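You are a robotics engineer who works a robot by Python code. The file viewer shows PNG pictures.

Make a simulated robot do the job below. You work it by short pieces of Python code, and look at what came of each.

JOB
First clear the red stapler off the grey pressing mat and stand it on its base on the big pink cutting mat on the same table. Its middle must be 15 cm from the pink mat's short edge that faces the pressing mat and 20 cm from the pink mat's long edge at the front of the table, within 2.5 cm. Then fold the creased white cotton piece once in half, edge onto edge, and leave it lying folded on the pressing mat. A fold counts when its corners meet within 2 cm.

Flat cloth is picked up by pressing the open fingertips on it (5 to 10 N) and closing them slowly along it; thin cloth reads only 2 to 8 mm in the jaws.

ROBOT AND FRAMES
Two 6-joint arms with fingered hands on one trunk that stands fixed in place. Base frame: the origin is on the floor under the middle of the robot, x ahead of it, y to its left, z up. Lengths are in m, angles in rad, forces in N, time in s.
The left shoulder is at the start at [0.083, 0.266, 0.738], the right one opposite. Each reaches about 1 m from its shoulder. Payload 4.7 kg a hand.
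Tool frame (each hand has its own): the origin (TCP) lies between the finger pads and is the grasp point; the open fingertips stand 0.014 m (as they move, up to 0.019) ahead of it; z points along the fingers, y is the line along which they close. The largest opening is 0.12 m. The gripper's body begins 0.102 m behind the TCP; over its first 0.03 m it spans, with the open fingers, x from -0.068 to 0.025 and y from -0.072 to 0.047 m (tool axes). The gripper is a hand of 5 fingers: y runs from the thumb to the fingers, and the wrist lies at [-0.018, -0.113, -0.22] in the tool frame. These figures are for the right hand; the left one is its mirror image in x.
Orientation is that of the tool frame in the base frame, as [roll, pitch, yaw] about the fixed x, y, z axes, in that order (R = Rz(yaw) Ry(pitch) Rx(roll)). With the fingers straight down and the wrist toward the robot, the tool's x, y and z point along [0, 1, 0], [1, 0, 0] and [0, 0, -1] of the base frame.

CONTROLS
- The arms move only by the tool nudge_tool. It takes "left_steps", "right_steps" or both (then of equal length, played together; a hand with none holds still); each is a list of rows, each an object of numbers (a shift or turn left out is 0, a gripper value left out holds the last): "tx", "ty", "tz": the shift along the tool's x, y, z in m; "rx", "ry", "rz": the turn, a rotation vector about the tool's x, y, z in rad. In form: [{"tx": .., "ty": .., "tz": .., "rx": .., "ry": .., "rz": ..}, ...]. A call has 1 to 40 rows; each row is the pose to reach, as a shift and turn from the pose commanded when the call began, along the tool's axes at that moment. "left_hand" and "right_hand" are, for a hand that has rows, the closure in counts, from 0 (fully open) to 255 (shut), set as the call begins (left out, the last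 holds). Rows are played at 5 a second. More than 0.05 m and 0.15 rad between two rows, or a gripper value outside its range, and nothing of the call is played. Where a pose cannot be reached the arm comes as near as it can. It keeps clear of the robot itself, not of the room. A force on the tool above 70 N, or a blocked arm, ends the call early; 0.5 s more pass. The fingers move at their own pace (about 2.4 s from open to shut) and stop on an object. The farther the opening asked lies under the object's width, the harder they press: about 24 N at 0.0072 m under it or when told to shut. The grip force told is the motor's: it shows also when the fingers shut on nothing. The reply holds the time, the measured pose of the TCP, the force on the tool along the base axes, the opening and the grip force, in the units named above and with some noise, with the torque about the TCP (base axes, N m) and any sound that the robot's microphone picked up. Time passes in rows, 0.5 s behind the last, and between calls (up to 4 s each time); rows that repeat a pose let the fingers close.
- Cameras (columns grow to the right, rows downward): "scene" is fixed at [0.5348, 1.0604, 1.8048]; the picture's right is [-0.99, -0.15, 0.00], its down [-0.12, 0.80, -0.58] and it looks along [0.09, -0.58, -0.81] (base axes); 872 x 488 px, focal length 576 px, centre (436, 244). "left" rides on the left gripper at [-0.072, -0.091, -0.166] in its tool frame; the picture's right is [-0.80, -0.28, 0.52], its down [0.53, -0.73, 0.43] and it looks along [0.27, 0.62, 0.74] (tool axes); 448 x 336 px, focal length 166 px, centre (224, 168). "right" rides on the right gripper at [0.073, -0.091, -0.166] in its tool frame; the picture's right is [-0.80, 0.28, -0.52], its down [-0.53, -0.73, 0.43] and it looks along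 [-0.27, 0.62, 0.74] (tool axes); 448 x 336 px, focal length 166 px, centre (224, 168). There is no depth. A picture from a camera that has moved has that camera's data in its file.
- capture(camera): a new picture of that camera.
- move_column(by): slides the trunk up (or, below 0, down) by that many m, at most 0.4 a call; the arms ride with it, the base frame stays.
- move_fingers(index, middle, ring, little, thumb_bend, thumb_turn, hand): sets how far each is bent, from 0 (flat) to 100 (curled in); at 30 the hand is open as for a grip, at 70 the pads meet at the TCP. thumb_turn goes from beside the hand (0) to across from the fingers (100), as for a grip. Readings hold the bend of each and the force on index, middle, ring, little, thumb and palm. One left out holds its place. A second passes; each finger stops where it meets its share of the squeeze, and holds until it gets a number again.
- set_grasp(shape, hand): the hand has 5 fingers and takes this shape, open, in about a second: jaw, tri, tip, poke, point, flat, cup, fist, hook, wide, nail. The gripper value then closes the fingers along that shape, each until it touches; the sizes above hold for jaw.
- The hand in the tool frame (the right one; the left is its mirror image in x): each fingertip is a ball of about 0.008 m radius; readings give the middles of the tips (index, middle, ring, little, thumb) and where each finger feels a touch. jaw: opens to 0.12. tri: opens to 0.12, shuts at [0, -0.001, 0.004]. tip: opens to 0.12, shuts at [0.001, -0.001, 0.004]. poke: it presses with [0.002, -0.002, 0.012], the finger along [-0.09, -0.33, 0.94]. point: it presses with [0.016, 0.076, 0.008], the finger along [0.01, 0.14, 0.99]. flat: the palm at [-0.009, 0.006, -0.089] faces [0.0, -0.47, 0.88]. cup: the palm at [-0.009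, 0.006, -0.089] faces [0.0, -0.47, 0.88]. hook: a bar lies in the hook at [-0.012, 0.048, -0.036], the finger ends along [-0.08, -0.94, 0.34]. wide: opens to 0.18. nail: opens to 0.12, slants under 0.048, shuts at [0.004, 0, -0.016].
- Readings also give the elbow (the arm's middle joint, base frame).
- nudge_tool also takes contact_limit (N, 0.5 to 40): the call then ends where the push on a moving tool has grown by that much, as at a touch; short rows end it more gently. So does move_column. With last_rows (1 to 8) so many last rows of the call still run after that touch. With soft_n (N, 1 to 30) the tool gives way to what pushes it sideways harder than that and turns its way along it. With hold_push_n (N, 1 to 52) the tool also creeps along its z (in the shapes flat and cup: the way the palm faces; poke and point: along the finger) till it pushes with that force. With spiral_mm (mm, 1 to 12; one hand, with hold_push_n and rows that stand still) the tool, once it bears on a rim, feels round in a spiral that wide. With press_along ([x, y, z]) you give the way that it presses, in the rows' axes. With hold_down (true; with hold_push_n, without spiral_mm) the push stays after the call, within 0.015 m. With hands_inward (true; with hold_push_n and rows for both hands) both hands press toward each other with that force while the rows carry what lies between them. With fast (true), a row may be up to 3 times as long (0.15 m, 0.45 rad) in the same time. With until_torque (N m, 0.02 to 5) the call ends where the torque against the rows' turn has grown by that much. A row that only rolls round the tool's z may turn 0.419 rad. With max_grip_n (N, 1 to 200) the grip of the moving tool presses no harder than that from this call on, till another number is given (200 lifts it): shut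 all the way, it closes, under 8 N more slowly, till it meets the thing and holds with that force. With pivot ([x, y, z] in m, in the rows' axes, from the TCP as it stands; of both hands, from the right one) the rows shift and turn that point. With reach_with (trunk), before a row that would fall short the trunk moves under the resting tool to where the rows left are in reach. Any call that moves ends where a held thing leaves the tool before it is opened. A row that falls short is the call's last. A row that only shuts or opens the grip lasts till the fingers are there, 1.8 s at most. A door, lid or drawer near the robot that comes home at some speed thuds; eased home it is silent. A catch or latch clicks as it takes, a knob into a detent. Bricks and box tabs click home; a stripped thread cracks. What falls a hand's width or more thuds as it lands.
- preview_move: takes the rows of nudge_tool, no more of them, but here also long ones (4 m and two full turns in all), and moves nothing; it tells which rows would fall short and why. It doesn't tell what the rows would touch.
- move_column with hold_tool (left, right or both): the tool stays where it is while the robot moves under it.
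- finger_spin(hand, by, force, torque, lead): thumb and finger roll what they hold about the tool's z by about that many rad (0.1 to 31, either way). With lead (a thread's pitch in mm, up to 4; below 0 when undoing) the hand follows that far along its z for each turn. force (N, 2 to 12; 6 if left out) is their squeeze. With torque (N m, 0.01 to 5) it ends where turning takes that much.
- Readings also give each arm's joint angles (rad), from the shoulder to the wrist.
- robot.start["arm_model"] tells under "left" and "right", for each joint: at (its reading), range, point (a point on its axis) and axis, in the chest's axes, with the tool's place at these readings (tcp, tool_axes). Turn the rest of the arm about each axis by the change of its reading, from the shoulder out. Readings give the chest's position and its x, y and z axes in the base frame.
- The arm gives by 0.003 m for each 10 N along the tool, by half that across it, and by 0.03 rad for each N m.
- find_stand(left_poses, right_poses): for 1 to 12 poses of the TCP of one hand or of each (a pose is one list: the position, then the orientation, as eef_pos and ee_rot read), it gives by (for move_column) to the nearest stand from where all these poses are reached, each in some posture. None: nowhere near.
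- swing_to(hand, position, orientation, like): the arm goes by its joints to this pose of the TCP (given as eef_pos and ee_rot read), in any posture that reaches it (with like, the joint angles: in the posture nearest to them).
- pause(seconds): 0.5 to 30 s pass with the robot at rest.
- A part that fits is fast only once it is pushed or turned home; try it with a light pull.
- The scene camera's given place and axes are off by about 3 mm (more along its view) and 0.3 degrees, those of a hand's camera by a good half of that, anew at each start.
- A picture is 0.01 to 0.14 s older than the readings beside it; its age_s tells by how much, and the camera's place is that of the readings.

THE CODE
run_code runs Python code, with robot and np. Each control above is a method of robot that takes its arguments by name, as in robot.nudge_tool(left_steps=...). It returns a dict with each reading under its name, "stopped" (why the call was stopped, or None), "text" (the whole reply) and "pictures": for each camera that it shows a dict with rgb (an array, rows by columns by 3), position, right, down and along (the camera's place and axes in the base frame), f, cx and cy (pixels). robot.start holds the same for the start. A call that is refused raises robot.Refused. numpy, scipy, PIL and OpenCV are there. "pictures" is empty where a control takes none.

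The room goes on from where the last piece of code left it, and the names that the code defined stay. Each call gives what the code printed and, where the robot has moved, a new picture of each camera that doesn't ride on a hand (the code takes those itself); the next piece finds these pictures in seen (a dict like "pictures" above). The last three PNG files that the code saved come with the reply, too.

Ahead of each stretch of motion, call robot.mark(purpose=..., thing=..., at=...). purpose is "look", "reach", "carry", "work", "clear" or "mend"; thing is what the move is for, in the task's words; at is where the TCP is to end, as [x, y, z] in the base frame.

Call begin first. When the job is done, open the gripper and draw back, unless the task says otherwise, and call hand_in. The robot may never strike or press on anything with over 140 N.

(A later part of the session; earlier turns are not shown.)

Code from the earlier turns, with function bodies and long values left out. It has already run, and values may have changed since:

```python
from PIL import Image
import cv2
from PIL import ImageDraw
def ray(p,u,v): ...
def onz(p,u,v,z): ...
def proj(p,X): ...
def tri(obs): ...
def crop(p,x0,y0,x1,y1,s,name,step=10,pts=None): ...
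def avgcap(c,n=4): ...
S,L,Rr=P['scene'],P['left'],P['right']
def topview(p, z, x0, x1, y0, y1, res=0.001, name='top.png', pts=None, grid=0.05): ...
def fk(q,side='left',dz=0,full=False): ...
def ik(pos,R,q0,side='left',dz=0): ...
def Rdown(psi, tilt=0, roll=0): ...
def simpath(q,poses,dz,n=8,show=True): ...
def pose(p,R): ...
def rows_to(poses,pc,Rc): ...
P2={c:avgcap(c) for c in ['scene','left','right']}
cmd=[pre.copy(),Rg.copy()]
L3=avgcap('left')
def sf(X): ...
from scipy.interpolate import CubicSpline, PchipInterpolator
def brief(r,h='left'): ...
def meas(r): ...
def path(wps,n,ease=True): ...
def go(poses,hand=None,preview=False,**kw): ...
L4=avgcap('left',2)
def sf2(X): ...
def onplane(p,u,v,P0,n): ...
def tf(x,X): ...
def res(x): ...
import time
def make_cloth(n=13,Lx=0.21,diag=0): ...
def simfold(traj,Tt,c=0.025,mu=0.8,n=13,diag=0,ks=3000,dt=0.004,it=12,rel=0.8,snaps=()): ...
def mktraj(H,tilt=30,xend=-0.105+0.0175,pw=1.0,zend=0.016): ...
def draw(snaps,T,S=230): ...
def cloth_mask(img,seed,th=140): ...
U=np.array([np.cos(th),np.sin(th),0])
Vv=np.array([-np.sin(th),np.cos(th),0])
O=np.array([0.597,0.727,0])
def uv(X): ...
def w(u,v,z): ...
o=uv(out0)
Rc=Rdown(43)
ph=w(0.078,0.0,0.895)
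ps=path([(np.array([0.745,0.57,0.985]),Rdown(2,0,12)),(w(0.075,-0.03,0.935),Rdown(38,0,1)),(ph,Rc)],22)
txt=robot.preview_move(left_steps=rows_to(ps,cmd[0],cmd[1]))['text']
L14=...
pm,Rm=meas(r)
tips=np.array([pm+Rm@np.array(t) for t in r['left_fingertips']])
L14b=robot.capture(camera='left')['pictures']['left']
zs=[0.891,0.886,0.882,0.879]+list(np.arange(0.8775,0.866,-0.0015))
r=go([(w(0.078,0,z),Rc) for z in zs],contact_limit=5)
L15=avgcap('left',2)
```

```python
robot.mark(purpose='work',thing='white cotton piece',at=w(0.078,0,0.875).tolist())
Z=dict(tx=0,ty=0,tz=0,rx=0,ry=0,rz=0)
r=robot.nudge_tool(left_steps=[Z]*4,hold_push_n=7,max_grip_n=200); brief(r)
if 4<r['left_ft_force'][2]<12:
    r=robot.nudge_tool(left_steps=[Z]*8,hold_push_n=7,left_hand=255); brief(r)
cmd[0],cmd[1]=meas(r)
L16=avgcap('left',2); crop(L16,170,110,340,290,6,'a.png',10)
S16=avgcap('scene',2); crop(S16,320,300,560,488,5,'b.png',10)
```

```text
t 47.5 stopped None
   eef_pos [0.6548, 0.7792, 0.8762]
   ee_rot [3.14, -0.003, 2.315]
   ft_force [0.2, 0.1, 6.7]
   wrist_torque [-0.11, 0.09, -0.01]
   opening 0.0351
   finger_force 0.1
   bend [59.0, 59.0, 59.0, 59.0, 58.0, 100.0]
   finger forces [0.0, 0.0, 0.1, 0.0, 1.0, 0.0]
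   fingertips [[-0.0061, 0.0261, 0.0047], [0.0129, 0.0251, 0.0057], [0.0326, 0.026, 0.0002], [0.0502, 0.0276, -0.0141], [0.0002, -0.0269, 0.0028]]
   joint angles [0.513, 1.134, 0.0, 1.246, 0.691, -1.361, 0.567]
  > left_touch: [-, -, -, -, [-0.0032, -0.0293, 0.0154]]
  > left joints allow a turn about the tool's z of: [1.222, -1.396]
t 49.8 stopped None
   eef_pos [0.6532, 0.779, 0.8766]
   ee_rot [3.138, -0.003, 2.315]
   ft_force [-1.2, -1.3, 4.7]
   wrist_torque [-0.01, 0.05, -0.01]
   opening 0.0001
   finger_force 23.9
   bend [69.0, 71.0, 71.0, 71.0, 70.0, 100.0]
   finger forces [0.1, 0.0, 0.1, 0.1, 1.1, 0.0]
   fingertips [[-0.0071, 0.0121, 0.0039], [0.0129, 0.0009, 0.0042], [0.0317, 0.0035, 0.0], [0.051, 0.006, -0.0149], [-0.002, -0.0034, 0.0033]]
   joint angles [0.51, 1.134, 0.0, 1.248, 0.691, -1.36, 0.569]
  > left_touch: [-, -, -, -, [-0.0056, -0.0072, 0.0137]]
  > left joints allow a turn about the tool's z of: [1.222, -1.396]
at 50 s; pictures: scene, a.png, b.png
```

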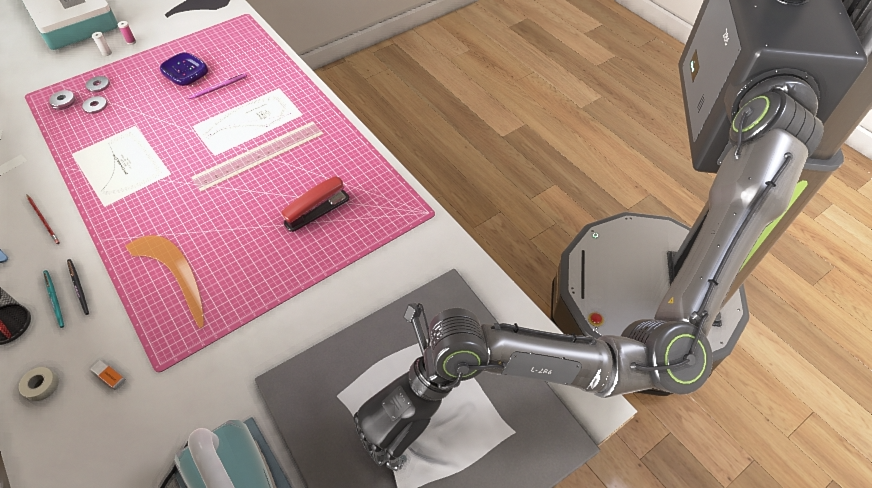

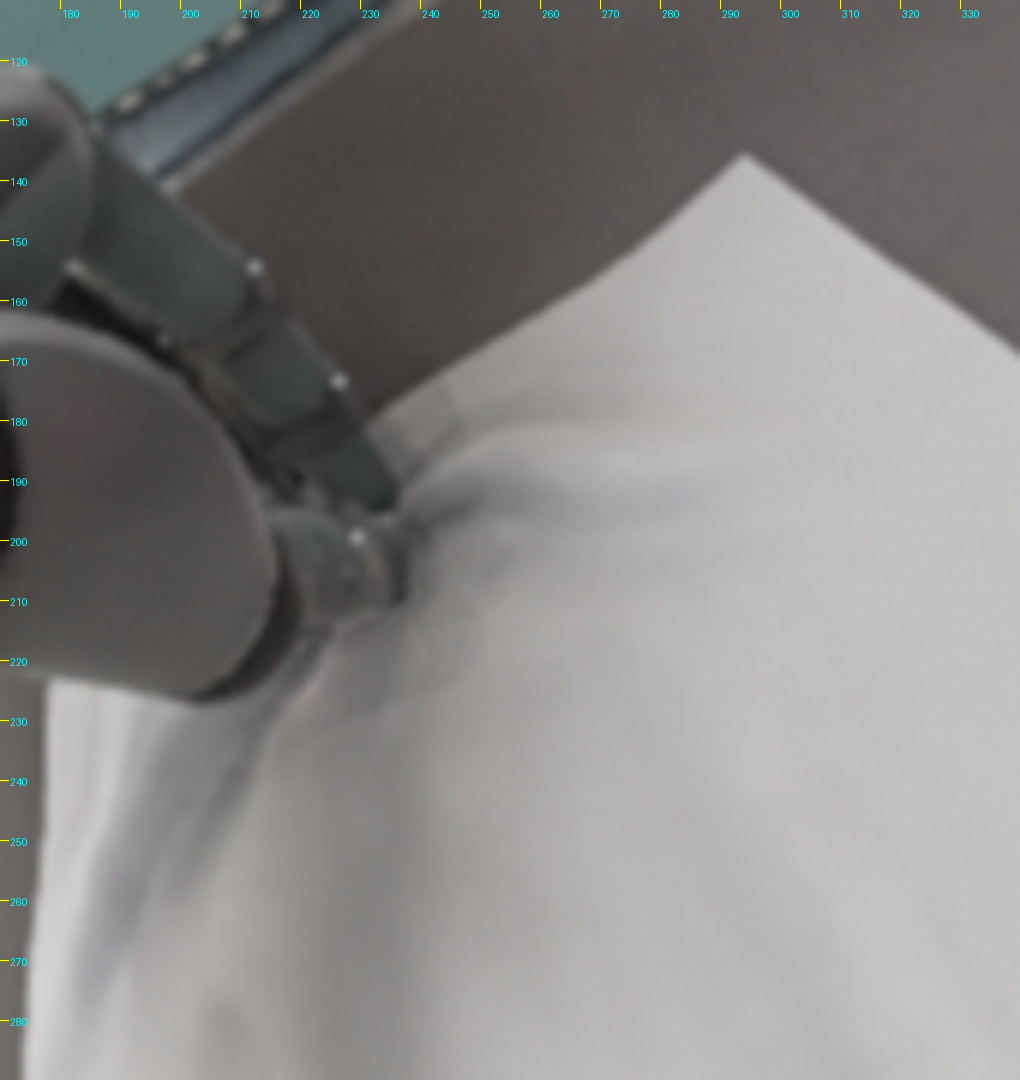

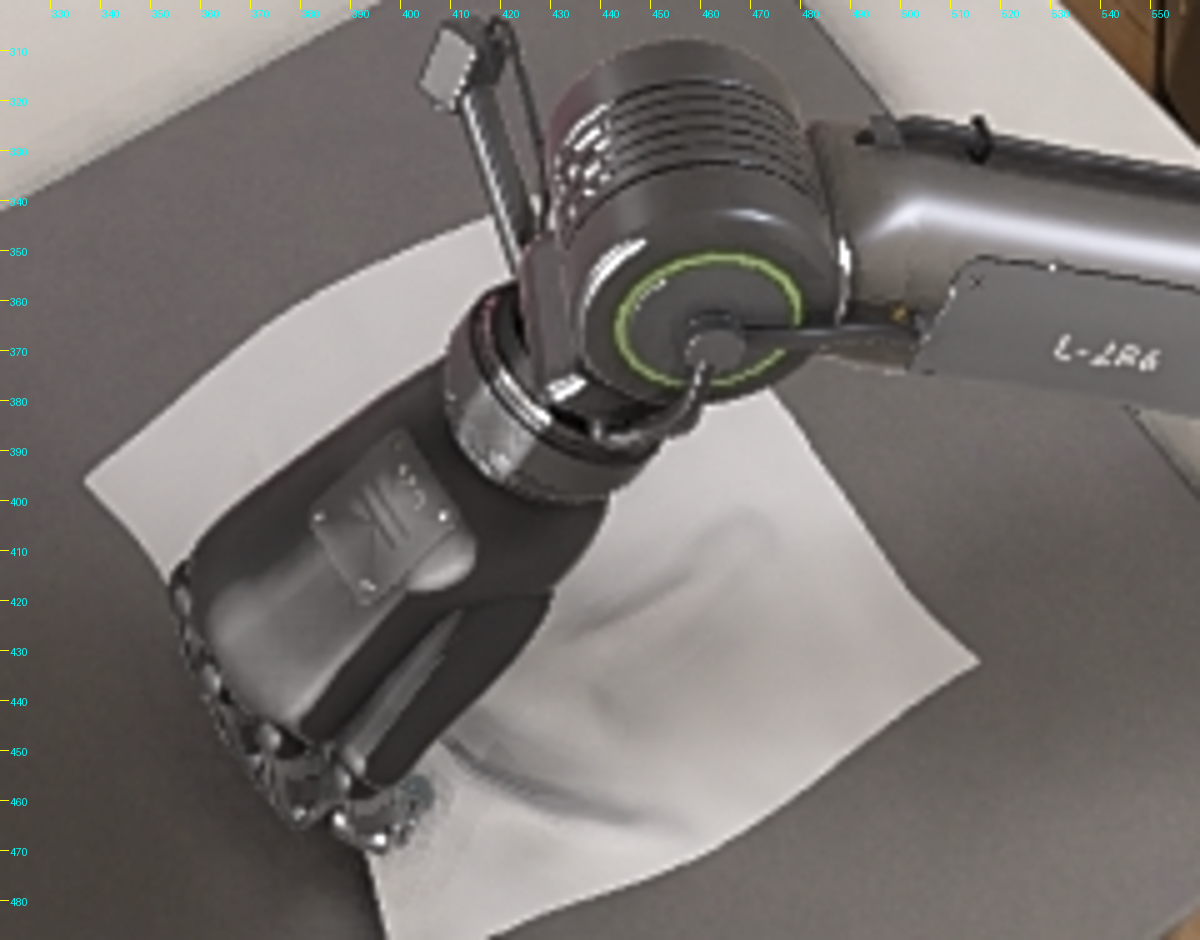

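```python
robot.mark(purpose='work',thing='white cotton piece',at=w(-0.075,0,0.882).tolist())
r=go(path([(w(0.072,0,0.911),Rc)],7)); brief(r)
L17=avgcap('left',2); crop(L17,130,80,448,336,4,'a.png',10)
S17=avgcap('scene',2); crop(S17,320,300,560,488,5,'b.png',10)
```

```text
t 51.7 stopped None
   eef_pos [0.6497, 0.778, 0.9078]
   ee_rot [-3.136, 0.005, 2.326]
   ft_force [-0.6, -0.3, -0.6]
   wrist_torque [0.02, 0.0, -0.02]
   opening 0.0001
   finger_force 24.4
   bend [69.0, 72.0, 71.0, 71.0, 70.0, 100.0]
   finger forces [0.1, 0.0, 0.0, 0.0, 0.0, 0.1]
   fingertips [[-0.0063, 0.0128, 0.0031], [0.0124, -0.0001, 0.0034], [0.0317, 0.0035, 0.0], [0.051, 0.006, -0.0149], [-0.0022, -0.0028, 0.0032]]
   joint angles [0.532, 1.175, 0.0, 1.274, 0.726, -1.415, 0.586]
  > left joints allow a turn about the tool's z of: [1.222, -1.571]
at 52 s; pictures: scene, a.png, b.png
```

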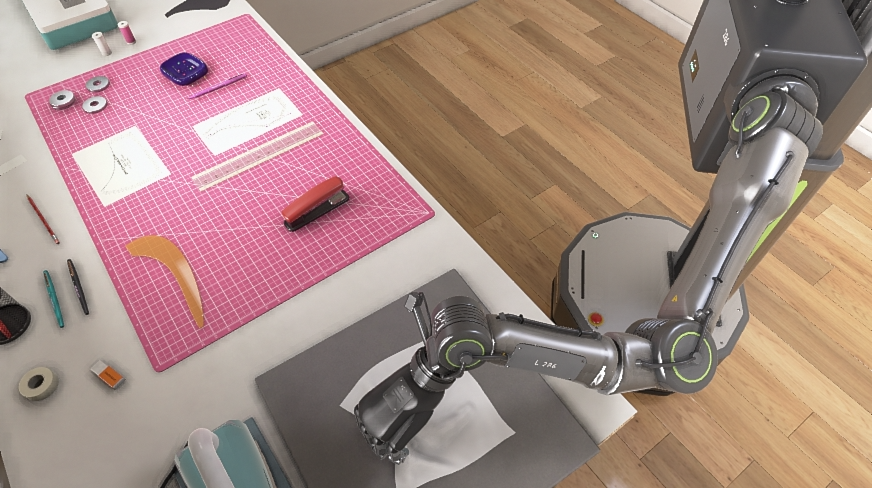

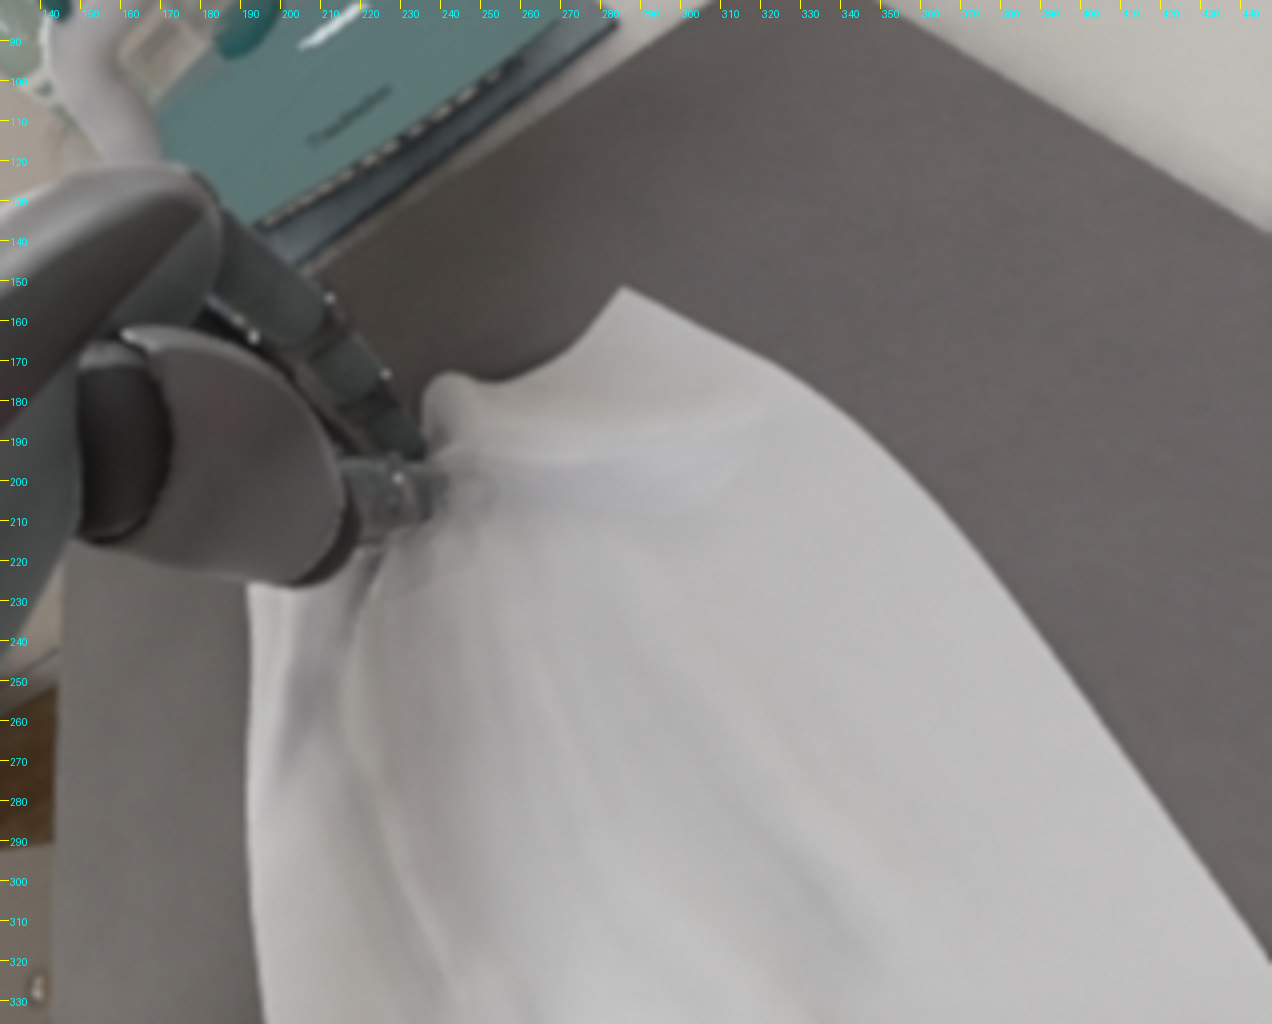

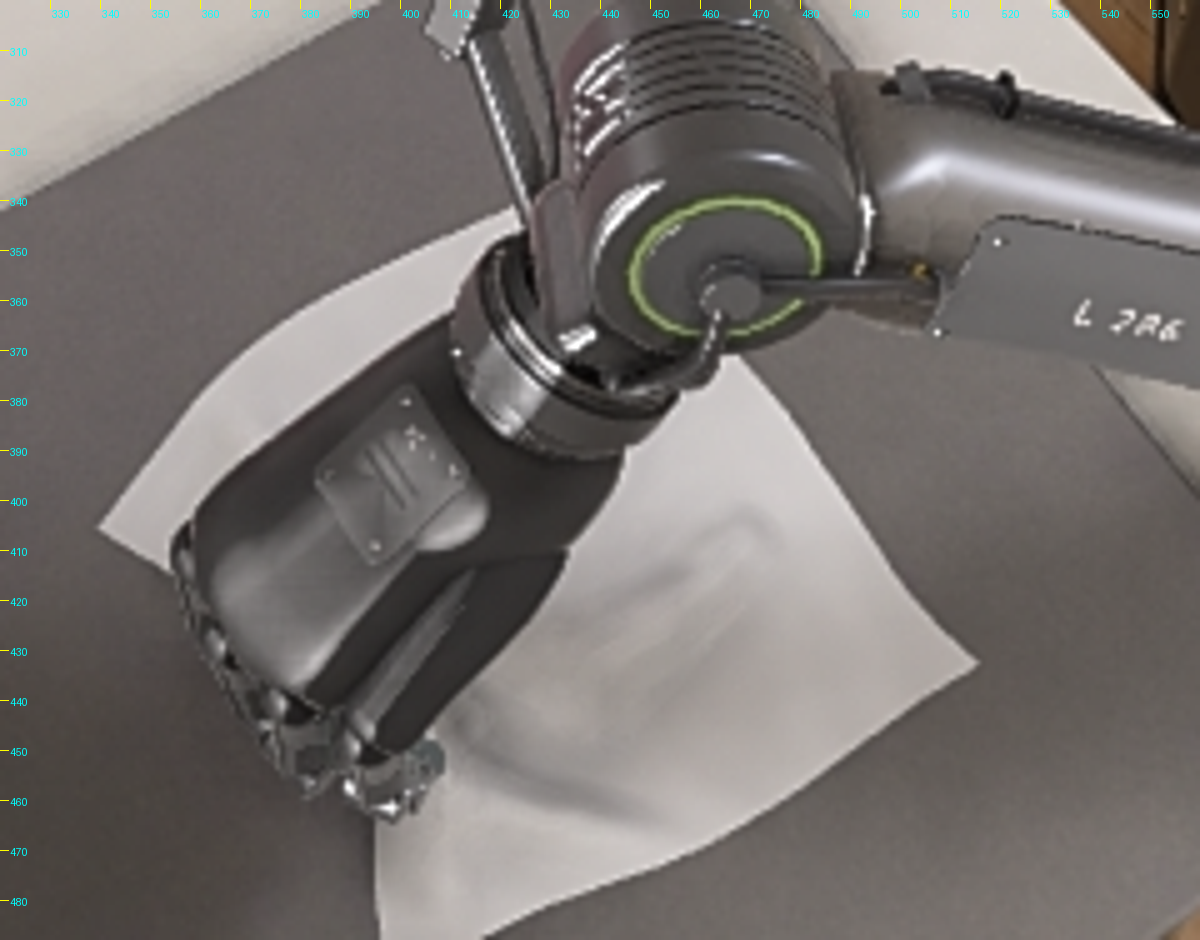

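```python
def uvz(X): return np.r_[uv(X),X[2]]
X,e=tri([(S16,336.6,396),(L16,294,135.3)]); print('c2 after pinch',uvz(X),e)
X,e=tri([(S17,339.4,405.5),(L17,285.7,151.3)]); print('c2 after lift',uvz(X),e)
print('c3',uv(onz(S16,516,432.3,0.862)),uv(onz(S17,516,432.5,0.862)))
def rect(p,z,name=None,u0=-0.16,u1=0.16,v0=-0.17,v1=0.17,res=0.0005,pts=None):
    us=np.arange(u1,u0,-res); vs=np.arange(v1,v0,-res); A_,B_=np.meshgrid(us,vs,indexing='ij')
    W=(O+A_[...,None]*U+B_[...,None]*Vv+[0,0,z]).reshape(-1,3)
    q=proj(p,W).reshape(A_.shape+(2,)).astype(np.float32); dep=((W-p['position'])@p['along']).reshape(A_.shape)
    img=cv2.remap(p['rgb'],q[...,0]-0.5,q[...,1]-0.5,cv2.INTER_CUBIC); img[dep<=0]=0
    im=Image.fromarray(img); d=ImageDraw.Draw(im)
    for a in np.arange(-0.3,0.3,0.02):
        rr=(u1-a)/res; d.text((2,rr-5),'%d'%round(a*100),fill=(0,255,255)); d.text(((v1-a)/res-4,2),'%d'%round(a*100),fill=(0,255,255))
        for b in np.arange(-0.3,0.3,0.02):
            c=(v1-b)/res; d.line([(c-1,rr),(c+1,rr)],fill=(0,160,255)); d.line([(c,rr-1),(c,rr+1)],fill=(0,160,255))
    if pts is not None:
        for a,b in pts: d.point(((v1-b)/res,(u1-a)/res),fill=(255,0,0))
    if name: im.save(name)
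    return np.array(im)
Image.fromarray(np.vstack([np.hstack([rect(S16,0.862,pts=o),rect(L16,0.862,pts=o)]),np.hstack([rect(S17,0.862,pts=o),rect(L17,0.862,pts=o)])])).save('a.png')
g=P2['scene']['rgb'][310:488,320:540].astype(float).mean(2); g=np.clip((g-cv2.GaussianBlur(g,(0,0),6))*12+128,0,255)
Image.fromarray(g.astype(np.uint8)).resize((1100,890),Image.BICUBIC).save('b.png')
g=L17['rgb'][120:336,180:448].astype(float).mean(2); g=np.clip((g-cv2.GaussianBlur(g,(0,0),6))*12+128,0,255)
Image.fromarray(g.astype(np.uint8)).resize((268*4,216*4),Image.BICUBIC).save('c.png')
```

```text
c2 after pinch [ 0.118 -0.108  0.862] [array([-0.4, -0.4]), array([-0.4,  0.6])]
c2 after lift [ 0.123 -0.092  0.861] [array([-0.6, -0.5]), array([-0.5,  0.8])]
c3 [-0.095  0.112] [-0.094  0.112]
at 52 s; pictures: a.png, b.png, c.png
```

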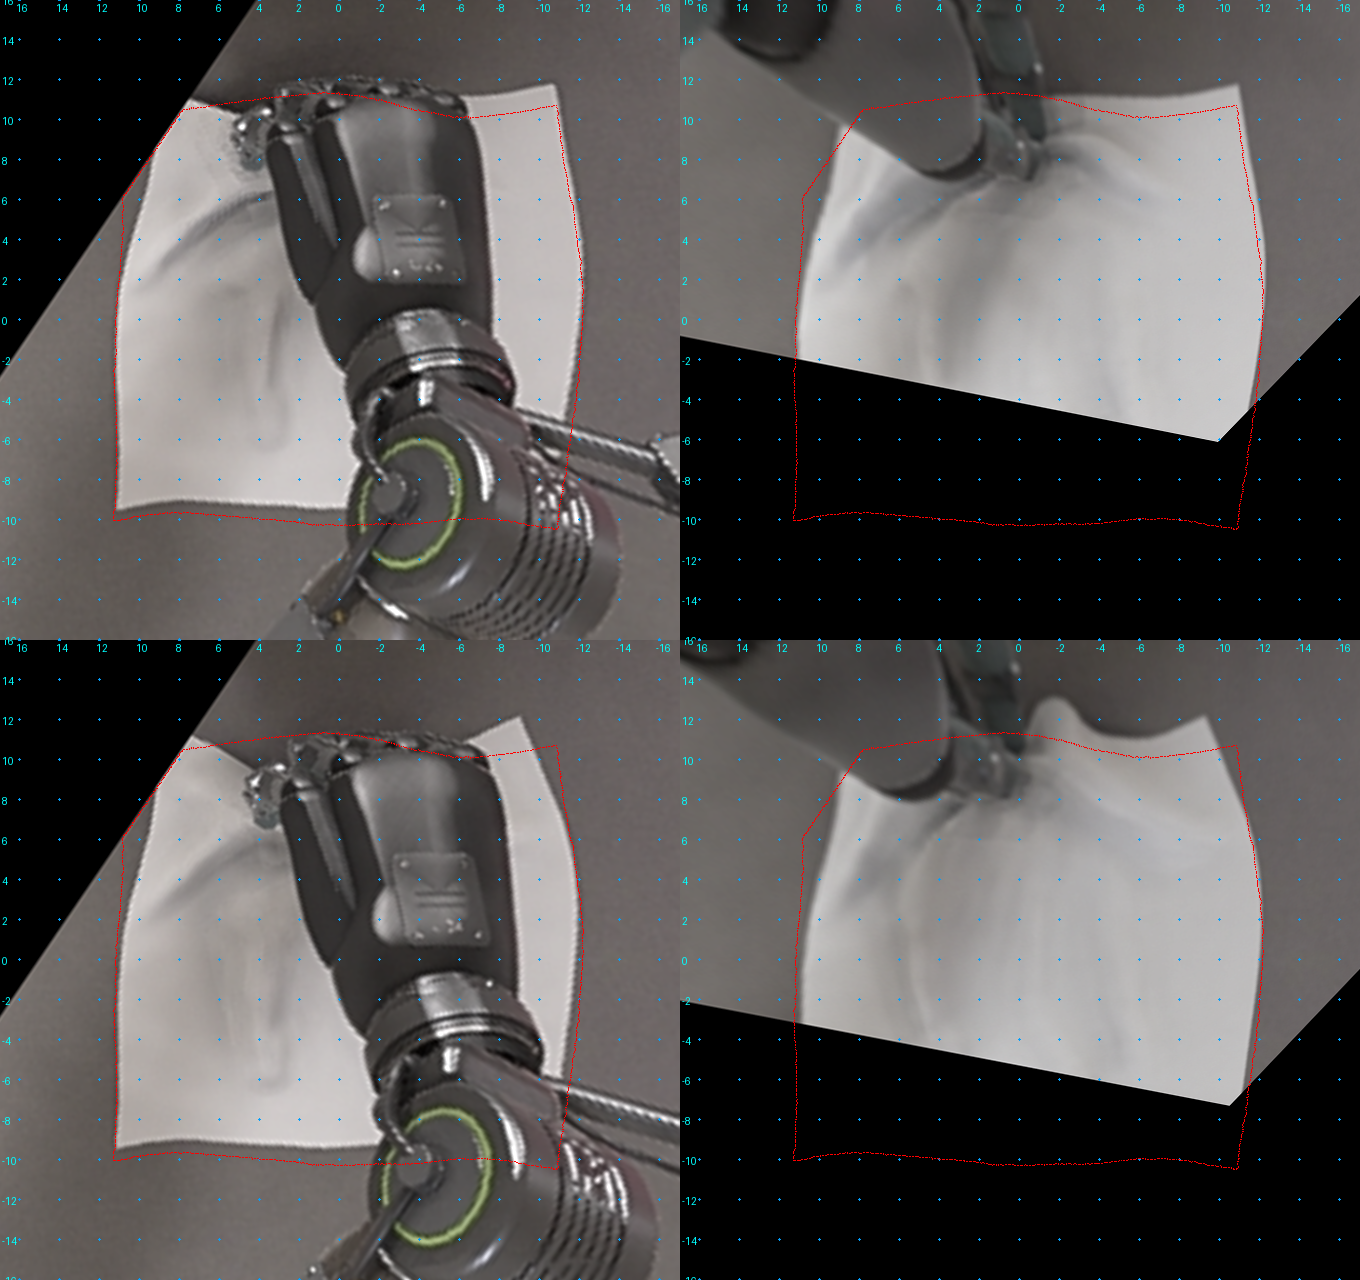

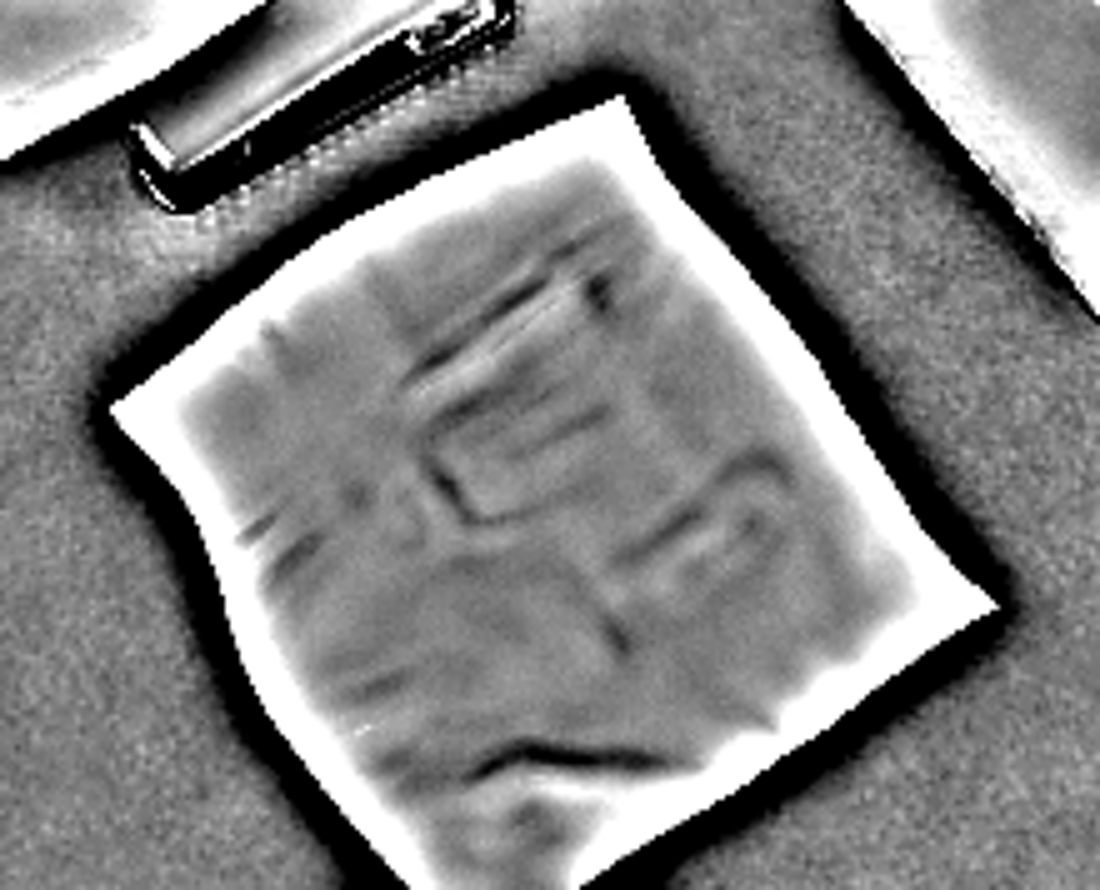

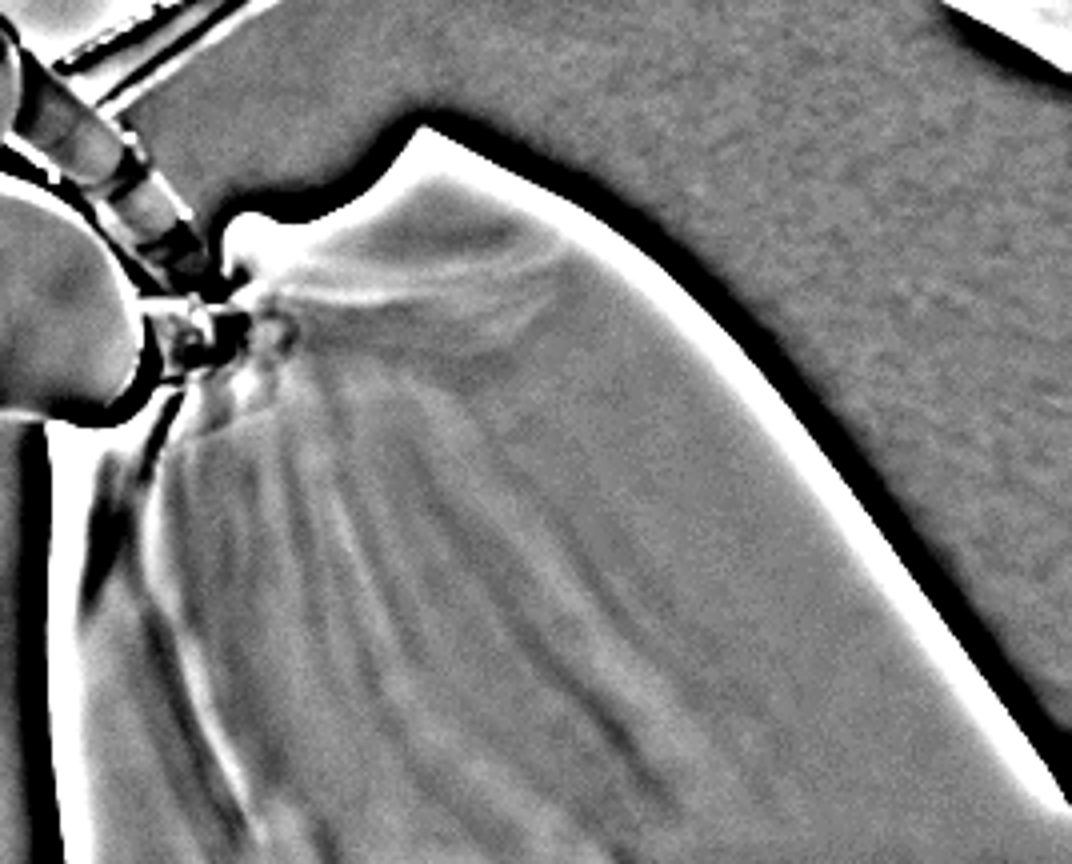

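```python
import os
print(os.cpu_count())
import scipy.sparse as sp
from scipy.spatial import cKDTree
class Cl:
    def __init__(s,n=12,c=0.015,ks=100,mu=0.8,diag=1,Lu=0.22,Lv=0.226,muc=0.5,damp=3.0):
        s.n=n; s.mu=mu; s.ks=ks; s.muc=muc; s.damp=damp
        us=np.linspace(-0.105,-0.105+Lu,n); vs=np.linspace(-Lv/2,Lv/2,n); X=np.array([[a,b,0] for a in us for b in vs]); s.X0=X.copy()
        I=lambda i,j:i*n+j; T=[]
        for i in range(n-1):
            for j in range(n-1):
                a,b,c_,d=I(i,j),I(i+1,j),I(i+1,j+1),I(i,j+1)
                if diag==0 or (diag==2 and (i+j)%2): T+=[(a,b,c_),(a,c_,d)]
                else: T+=[(a,b,d),(b,c_,d)]
        E={}
        for t in T:
            for k in range(3): E.setdefault(tuple(sorted((t[k],t[(k+1)%3]))),[]).append(t[(k+2)%3])
        Q=np.zeros((n*n,n*n)); cot=lambda a,b:a@b/np.linalg.norm(np.cross(a,b))
        for (a,b),o_ in E.items():
            if len(o_)==2:
                c_,d=o_; e0=X[b]-X[a];e1=X[c_]-X[a];e2=X[d]-X[a];e3=X[c_]-X[b];e4=X[d]-X[b]
                c01,c02,c03,c04=cot(e0,e1),cot(e0,e2),cot(-e0,e3),cot(-e0,e4)
                K=np.array([c03+c04,c01+c02,-c01-c03,-c02-c04]); A_=0.5*(np.linalg.norm(np.cross(e0,e1))+np.linalg.norm(np.cross(e0,e2)))
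                ii=[a,b,c_,d]; Q[np.ix_(ii,ii)]+=np.outer(K,K)/A_
        s.T=np.array(T); s.E=np.array(list(E.keys())); s.h=Lu/(n-1); s.m=Lu*Lv/n/n
        s.Q=sp.csr_matrix(Q*c**3*9.81)
        D=np.zeros((len(s.E),n*n)); D[np.arange(len(s.E)),s.E[:,0]]=1; D[np.arange(len(s.E)),s.E[:,1]]=-1
        s.D=sp.csr_matrix(D); s.Dt=sp.csr_matrix(D.T); s.L0=np.linalg.norm(D@X,axis=1)
        s.X=X.copy(); s.V=np.zeros_like(X); s.dt=min(0.0015,1.1/np.sqrt(7*ks/s.m+np.abs(s.Q).sum(1).max()/s.m))
        cen0=X[s.T].mean(1); s.far=np.linalg.norm(X[:,None]-cen0[None],axis=2)>1.25*s.h
        s.th=0.003; s.cand=None; s.k=0; s.side={}
    def copy(s):
        import copy; t=copy.copy(s); t.X=s.X.copy(); t.V=s.V.copy(); t.side=dict(s.side); t.cand=None; t.k=0; return t
    def contacts(s):
        X=s.X; cen=X[s.T].mean(1)
        pr=cKDTree(X).sparse_distance_matrix(cKDTree(cen),0.95*s.h,output_type='ndarray')
        i,t=pr['i'],pr['j']; k=s.far[i,t]; i,t=i[k],t[k]
        if not len(i): s.cand=None; return
        A_,B_,C_=X[s.T[t,0]],X[s.T[t,1]],X[s.T[t,2]]; e1=B_-A_; e2=C_-A_; N=np.cross(e1,e2); n2=(N*N).sum(1); d=X[i]-A_
        b2=(np.cross(e1,d)*N).sum(1)/n2; b1=(np.cross(d,e2)*N).sum(1)/n2; b0=1-b1-b2; N/=np.sqrt(n2)[:,None]; dist=(d*N).sum(1)
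        k=(np.minimum(np.minimum(b0,b1),b2)>-0.08)&(np.abs(dist)<0.008)
        if not k.any(): s.cand=None; s.side={}; return
        i,t,N,dist=i[k],t[k],N[k],dist[k]; W=np.c_[b0[k],b1[k],b2[k]]
        sg=np.array([s.side.get((a,b),1. if dd>0 else -1.) for a,b,dd in zip(i.tolist(),t.tolist(),dist.tolist())]); s.side=dict(zip(zip(i.tolist(),t.tolist()),sg.tolist()))
        M=len(i); J=sp.csr_matrix((np.c_[np.ones(M),-W].ravel(),np.c_[i,s.T[t]].ravel(),np.arange(0,4*M+1,4)),shape=(M,len(X)))
        s.cand=(J,J.T.tocsr(),N*sg[:,None])
    def run(s,Tt,pins=None,f=None):
        dt=s.dt; X=s.X; V=s.V; m=s.m; ns=int(Tt/dt); kc=m*0.06/dt/dt; ev=max(1,int(0.008/dt)); cd=0.12*np.sqrt(s.ks*m)
        for k in range(ns):
            if s.k%ev==0: s.contacts()
            s.k+=1
            e=s.D@X; L=np.sqrt(np.einsum('ij,ij->i',e,e)); e/=L[:,None]
            F=-(s.Dt@(e*(s.ks*(L-s.L0)+cd*np.einsum('ij,ij->i',s.D@V,e))[:,None]))-s.Q@(X+0.003*V)
            if s.cand is not None:
                J,Jt,N=s.cand; pen=s.th-np.einsum('ij,ij->i',J@X,N); vr=J@V; vn=np.einsum('ij,ij->i',vr,N)
                fn=np.maximum(0,np.minimum(kc*pen,m*150)-m*0.08/dt*vn)*(pen>0); vt=vr-vn[:,None]*N; nv=np.sqrt(np.einsum('ij,ij->i',vt,vt))+1e-9
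                F+=Jt@(fn[:,None]*N-vt*np.minimum(s.muc*fn/nv,m*0.1/dt)[:,None])
            V+=F*(dt/m); V[:,2]-=9.81*dt; V*=1-s.damp*dt
            jn=np.maximum(0,-(X[:,2]/dt+V[:,2])); V[:,2]+=jn
            nt=np.hypot(V[:,0],V[:,1])+1e-12; V[:,:2]*=np.maximum(0,1-s.mu*jn/nt)[:,None]
            if pins is not None: V[pins]=(f((k+1)/ns)-X[pins])/dt
            X+=V*dt
    def corners(s): n=s.n; return s.X[[0,n*(n-1),n-1,n*n-1]]   # c1 c2 c3 c4
def draw2(cs,S=300):
    ims=[]
    for X,T in cs:
        im=Image.new('RGB',(S,int(S*1.35)),(90,90,90)); d=ImageDraw.Draw(im); sc=S/0.32
        for t in T[np.argsort(X[T][:,:,2].mean(1))]:
            nrm=np.cross(X[t[1]]-X[t[0]],X[t[2]]-X[t[0]]); nz=nrm[2]/np.linalg.norm(nrm); v=int(100+150*abs(nz))
            d.polygon([(S/2-X[i,1]*sc,S/2-X[i,0]*sc) for i in t],fill=(v,v,v) if nz>0 else (v,v//2+40,60),outline=(110,110,110))
        for t in T: d.polygon([(S/2-X[i,0]*sc,S*1.33-X[i,2]*sc) for i in t],outline=(220,220,255))
        n=int(np.sqrt(len(X)))
        for i in (n*(n-1),n*n-1): x,y=S/2-X[i,1]*sc,S/2-X[i,0]*sc; d.ellipse([x-3,y-3,x+3,y+3],fill=(255,0,0))
        ims.append(np.array(im))
    return np.hstack(ims)
def pinch(cl):
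    n=cl.n; us=cl.X0[::n,0]; vs=cl.X0[:n,1]; j=int(np.argmin(np.abs(vs-0.003))); ia=int(np.argmin(np.abs(us-0.078))); h=cl.h
    pins=[(ia+1)*n+j,ia*n+j,(ia-1)*n+j]; P0=cl.X[pins].copy(); hz=np.sqrt(h*h-0.004**2)
    loc=np.array([[0.004,0,0],[0,0,hz],[-0.004,0,0]]); base=np.array([0.081,vs[j],0.0])
    def f(s):
        a=(h*(1-s)+0.004*s); c=P0[1]*(1-s)+base*s
        return c+np.array([[a,0,0],[0,0,np.sqrt(max(h*h-a*a,0))],[-a,0,0]])
    cl.run(1.0,pins,f); cl.pins=pins; cl.loc=loc-[0,0,0.014]+[0.003,vs[j],0]; cl.hand=np.array([0.078,0,0.014,0])
def handpos(cl,h):
    a=np.radians(h[3]); Rm=np.array([[np.cos(a),0,-np.sin(a)],[0,1,0],[np.sin(a),0,np.cos(a)]])
    return h[:3]+cl.loc@Rm.T
def move(cl,wps,Tt):
    W=np.vstack([cl.hand,wps]); d=np.r_[0,np.cumsum(np.linalg.norm(np.diff(W,axis=0)*[1,1,1,0.0005],axis=1)+1e-6)]; g=PchipInterpolator(d/d[-1],W)
    tab=np.array([handpos(cl,g(0.25*x+0.75*(0.5-0.5*np.cos(np.pi*x)))) for x in np.linspace(0,1,201)])
    def f(s):
        x=s*200; i=min(int(x),199); return tab[i]+(tab[i+1]-tab[i])*(x-i)
    cl.run(Tt,cl.pins,f); cl.hand=W[-1].copy()
t0=time.time(); im=[]; base={}
for n,c,ks in [(12,0.010,30),(12,0.015,30),(12,0.015,150),(12,0.02,30),(15,0.010,100),(15,0.015,100),(9,0.012,30),(9,0.018,30)]:
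    cl=Cl(n,c,ks); c0_=cl.corners().copy(); pinch(cl); cl.run(0.2,cl.pins,lambda s:handpos(cl,cl.hand)); c1_=cl.corners().copy(); move(cl,[[0.073,0,0.045,0]],1.2); c2_=cl.corners()
    print(n,c,ks,'pinch d',(c1_-c0_)[[1,2,3]].ravel(),'lift d',(c2_-c1_)[[1,2,3]].ravel(),round(time.time()-t0,1)); im.append((cl.X.copy(),cl.T)); base[(n,c,ks)]=cl
Image.fromarray(np.vstack([draw2(im[:4]),draw2(im[4:])])).save('sim.png')
```

```text
2
12 0.01 30 pinch d [ 0.002  0.001  0.     0.011  0.     0.     0.002 -0.001  0.   ] lift d [ 0.003  0.011  0.     0.006  0.001  0.    -0.001 -0.014  0.   ] 1.4
12 0.015 30 pinch d [ 0.002  0.     0.     0.01   0.     0.     0.002 -0.001  0.   ] lift d [ 0.005  0.01   0.     0.006  0.001  0.     0.004 -0.014  0.   ] 2.7
12 0.015 150 pinch d [ 0.003  0.002  0.     0.021  0.002  0.    -0.004 -0.001  0.   ] lift d [ 0.004  0.011  0.     0.004  0.001  0.    -0.016 -0.01   0.   ] 4.7
12 0.02 30 pinch d [ 0.002 -0.     0.     0.009 -0.     0.     0.003 -0.001  0.   ] lift d [ 0.007  0.01   0.     0.006  0.001  0.     0.008 -0.016  0.   ] 6.0
15 0.01 100 pinch d [ 0.     0.003  0.     0.004 -0.     0.     0.001 -0.002  0.   ] lift d [ 0.004  0.014  0.     0.005  0.001  0.    -0.008 -0.011  0.   ] 8.6
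15 0.015 100 pinch d [ 0.001  0.002  0.     0.004 -0.     0.     0.001 -0.002  0.   ] lift d [ 0.006  0.012  0.     0.004  0.001  0.     0.005 -0.016  0.   ] 11.2
9 0.012 30 pinch d [ 0.002  0.004  0.     0.005 -0.001  0.     0.003 -0.007  0.   ] lift d [-0.002  0.012  0.     0.006  0.001  0.     0.004 -0.022  0.   ] 12.1
9 0.018 30 pinch d [ 0.001  0.003  0.     0.005 -0.001  0.     0.002 -0.005  0.   ] lift d [-0.     0.011  0.     0.005  0.001  0.     0.005 -0.019  0.   ] 13.0
at 52 s; pictures: sim.png
```

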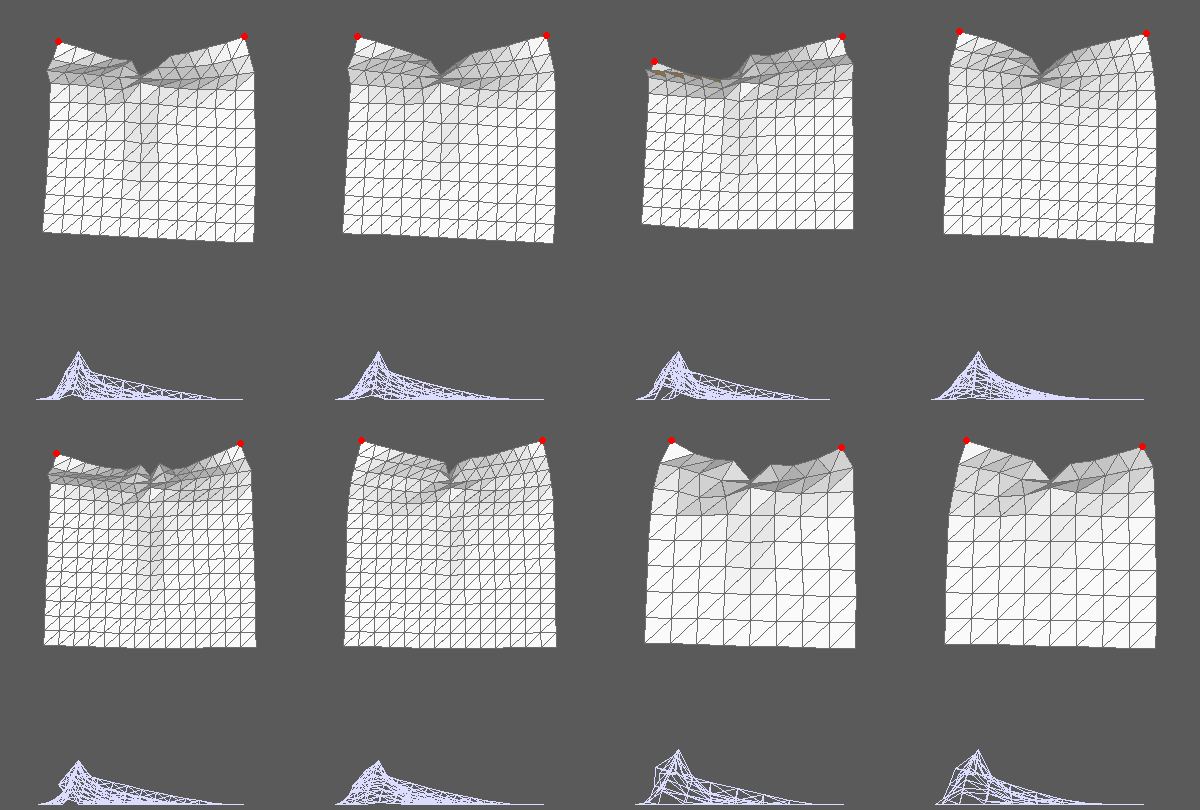

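```python
def gaps(cl):
    c=cl.corners(); return np.linalg.norm(c[1]-c[0]),np.linalg.norm(c[3]-c[2])
def trial(cl0,segs,snap=None):
    cl=cl0.copy()
    for wps,Tt in segs:
        move(cl,wps,Tt)
        if snap is not None: snap.append((cl.X.copy(),cl.T))
    cl.run(0.3,cl.pins,lambda s:handpos(cl,cl.hand)); cl.run(0.8)
    if snap is not None: snap.append((cl.X.copy(),cl.T))
    return cl
TR={
 'low':[([[0.04,0,0.045,10],[-0.02,0,0.04,30],[-0.08,0,0.022,30]],2.5)],
 'mid':[([[0.045,0,0.068,10],[0.0,0,0.075,25],[-0.05,0,0.055,30],[-0.08,0,0.022,30]],2.5)],
 'high':[([[0.045,0,0.09,10],[-0.01,0,0.115,25],[-0.06,0,0.09,30],[-0.08,0,0.022,30]],3)],
 'fast':[([[0.045,0,0.068,10],[0.0,0,0.075,25],[-0.05,0,0.055,30],[-0.08,0,0.022,30]],0.6)],
}
keys=[(12,0.010,30),(12,0.015,30),(12,0.02,30),(15,0.015,100),(9,0.018,30)]
t0=time.time(); rowsI=[]
for nme,sg in TR.items():
    im=[]
    for k in keys:
        cl=trial(base[k],sg); print(nme,k,np.round(gaps(cl),3),end='; '); im.append((cl.X.copy(),cl.T))
    print(round(time.time()-t0)); rowsI.append(draw2(im,260))
Image.fromarray(np.vstack(rowsI)).save('sim.png')
```

```text
low (12, 0.01, 30) [0.046 0.081]; low (12, 0.015, 30) [0.059 0.11 ]; low (12, 0.02, 30) [0.064 0.026]; low (15, 0.015, 100) [0.032 0.032]; low (9, 0.018, 30) [0.006 0.086]; 15
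mid (12, 0.01, 30) [0.093 0.054]; mid (12, 0.015, 30) [0.062 0.099]; mid (12, 0.02, 30) [0.022 0.02 ]; mid (15, 0.015, 100) [0.029 0.064]; mid (9, 0.018, 30) [0.006 0.123]; 28
high (12, 0.01, 30) [0.082 0.072]; high (12, 0.015, 30) [0.102 0.097]; high (12, 0.02, 30) [0.021 0.023]; high (15, 0.015, 100) [0.062 0.099]; high (9, 0.018, 30) [0.006 0.123]; 44
fast (12, 0.01, 30) [0.122 0.137]; fast (12, 0.015, 30) [0.087 0.088]; fast (12, 0.02, 30) [0.021 0.02 ]; fast (15, 0.015, 100) [0.063 0.097]; fast (9, 0.018, 30) [0.007 0.127]; 51
at 52 s; pictures: sim.png
```

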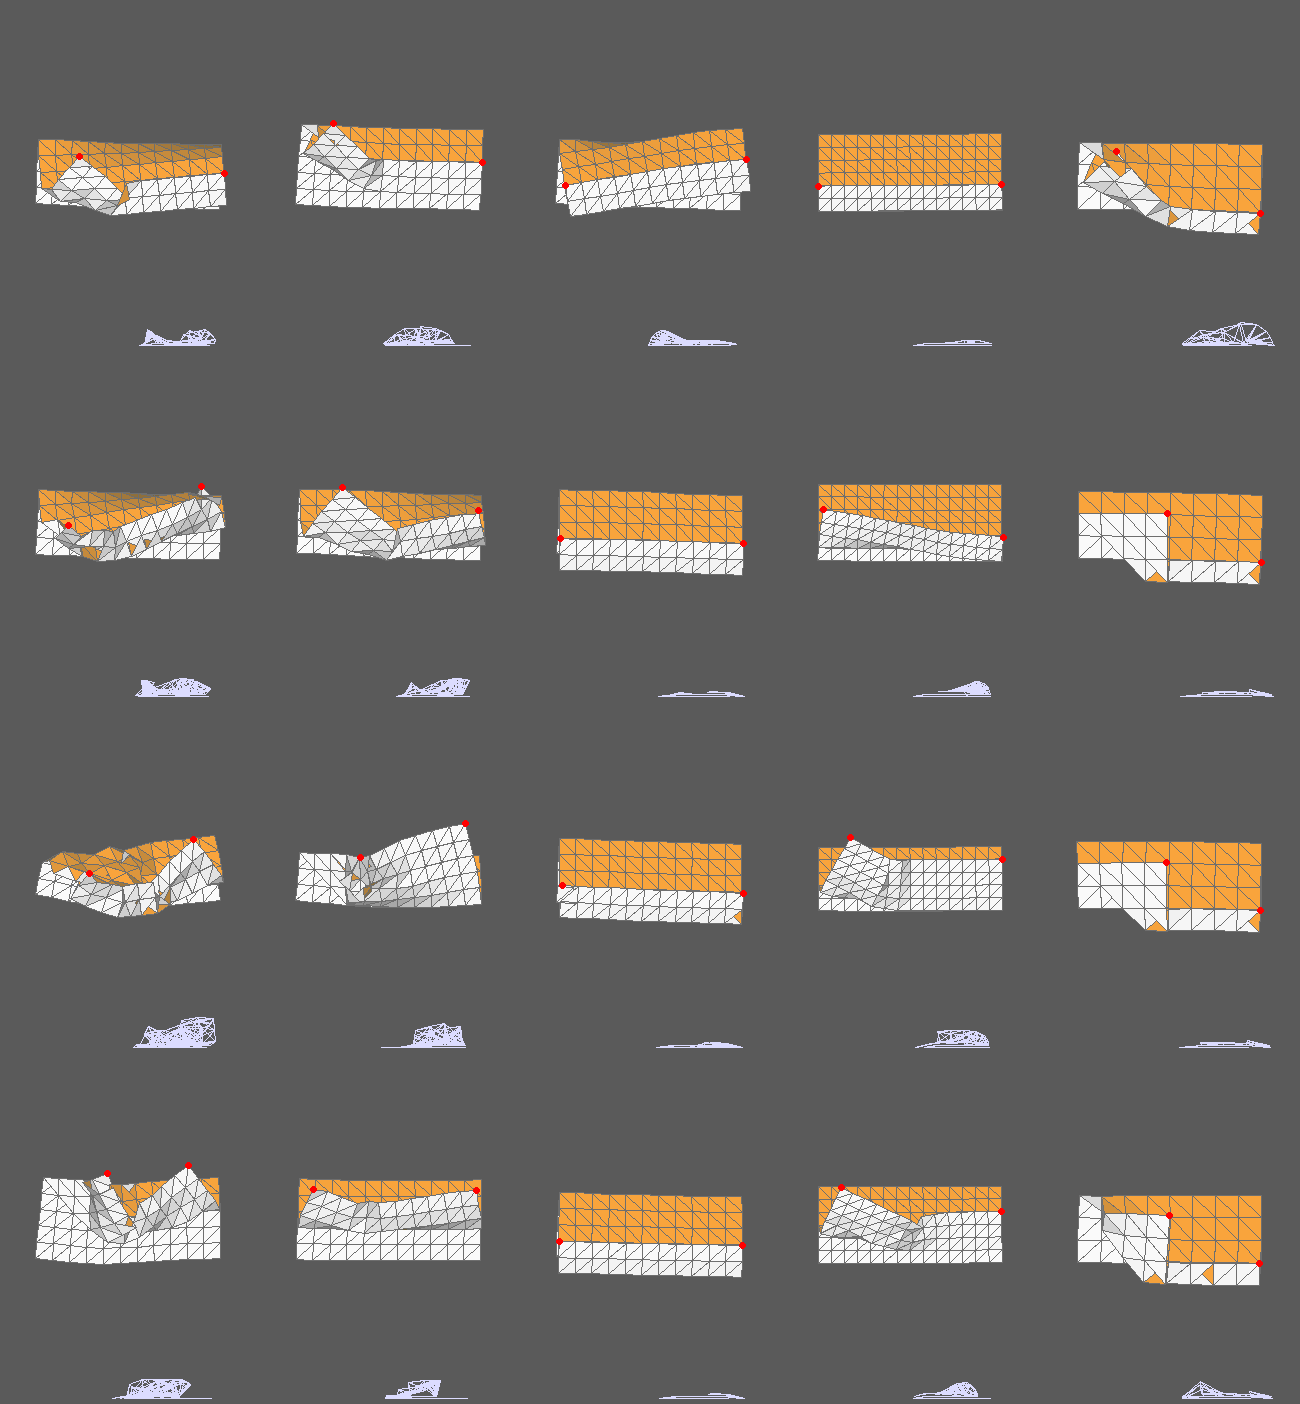

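```python
import datetime
def grab(cl,nodes,Tt=0.6):
    # ridge pinch: nodes = (flap side, apex, body side); gathers them on the spot
    P0=cl.X[nodes].copy(); h1=np.linalg.norm(cl.X0[nodes[0]]-cl.X0[nodes[1]]); d=P0[0]-P0[2]; d[2]=0; d/=np.linalg.norm(d); c=P0[1].copy(); c[2]=min(P0[0,2],P0[2,2])
    def f(s):
        a=h1*(1-s)+0.004*s; G=c+np.array([a*d,[0,0,np.sqrt(max(h1*h1-a*a,0))],-a*d]); k=min(1,3*s); return P0*(1-k)+G*k
    cl.run(Tt,nodes,f); cl.pins=nodes; cl.hand=np.r_[c[:2],c[2]+0.014,0]; cl.loc=cl.X[nodes]-cl.hand[:3]
models=[(12,0.010,30),(12,0.015,30),(12,0.02,30),(15,0.015,100),(9,0.018,30)]
t0=time.time(); rowsI=[]
for nme,H in [('edge1 low',0.04),('edge1 mid',0.075)]:
    im=[]
    for k in models:
        cl=Cl(*k); n=cl.n; j=n//2; grab(cl,[(n-1)*n+j,(n-2)*n+j,(n-3)*n+j]); u0=cl.hand[0]; v0=cl.hand[1]
        cl=trial(cl,[([[u0-0.01,v0,0.03,0],[0.045,v0,H*0.92,15],[0,v0,H,30],[-0.05,v0,H*0.75,30],[-0.09,v0,0.022,30]],2.5)])
        print(nme,k,np.round(gaps(cl),3),end='; '); im.append((cl.X.copy(),cl.T))
    print(round(time.time()-t0)); rowsI.append(draw2(im,260))
for nme,sg in [('c2 first',-1),('c4 first',1)]:
    im=[]
    for k in models:
        cl=Cl(*k); n=cl.n; j=0 if sg<0 else n-1
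        cl.pins=[(n-1)*n+j]; p_=cl.X[cl.pins[0]]; cl.hand=np.r_[p_[:2],0.014,0]; cl.loc=np.array([[0,0,-0.012]]); v0=p_[1]
        cl=trial(cl,[([[0.09,v0,0.045,0],[0.05,v0,0.07,0],[0,v0,0.08,0],[-0.06,v0,0.06,0],[-0.105,v0,0.02,0]],2.5)])
        print(nme,k,np.round(gaps(cl),3),end='; '); im.append((cl.X.copy(),cl.T))
    print(round(time.time()-t0)); rowsI.append(draw2(im,260))
Image.fromarray(np.vstack(rowsI)).save('sim.png')
```

```text
edge1 low (12, 0.01, 30) [0.02  0.111]; edge1 low (12, 0.015, 30) [0.02  0.117]; edge1 low (12, 0.02, 30) [0.02  0.021]; edge1 low (15, 0.015, 100) [0.021 0.021]; edge1 low (9, 0.018, 30) [0.006 0.086]; 15
edge1 mid (12, 0.01, 30) [0.02 0.13]; edge1 mid (12, 0.015, 30) [0.018 0.131]; edge1 mid (12, 0.02, 30) [0.02  0.129]; edge1 mid (15, 0.015, 100) [0.01  0.106]; edge1 mid (9, 0.018, 30) [0.006 0.122]; 31
c2 first (12, 0.01, 30) [0.025 0.211]; c2 first (12, 0.015, 30) [0.02  0.189]; c2 first (12, 0.02, 30) [0.021 0.188]; c2 first (15, 0.015, 100) [0.004 0.179]; c2 first (9, 0.018, 30) [0.003 0.155]; 42
c4 first (12, 0.01, 30) [0.021 0.02 ]; c4 first (12, 0.015, 30) [0.021 0.02 ]; c4 first (12, 0.02, 30) [0.021 0.021]; c4 first (15, 0.015, 100) [0.003 0.003]; c4 first (9, 0.018, 30) [0.003 0.003]; 55
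at 52 s; pictures: sim.png
```

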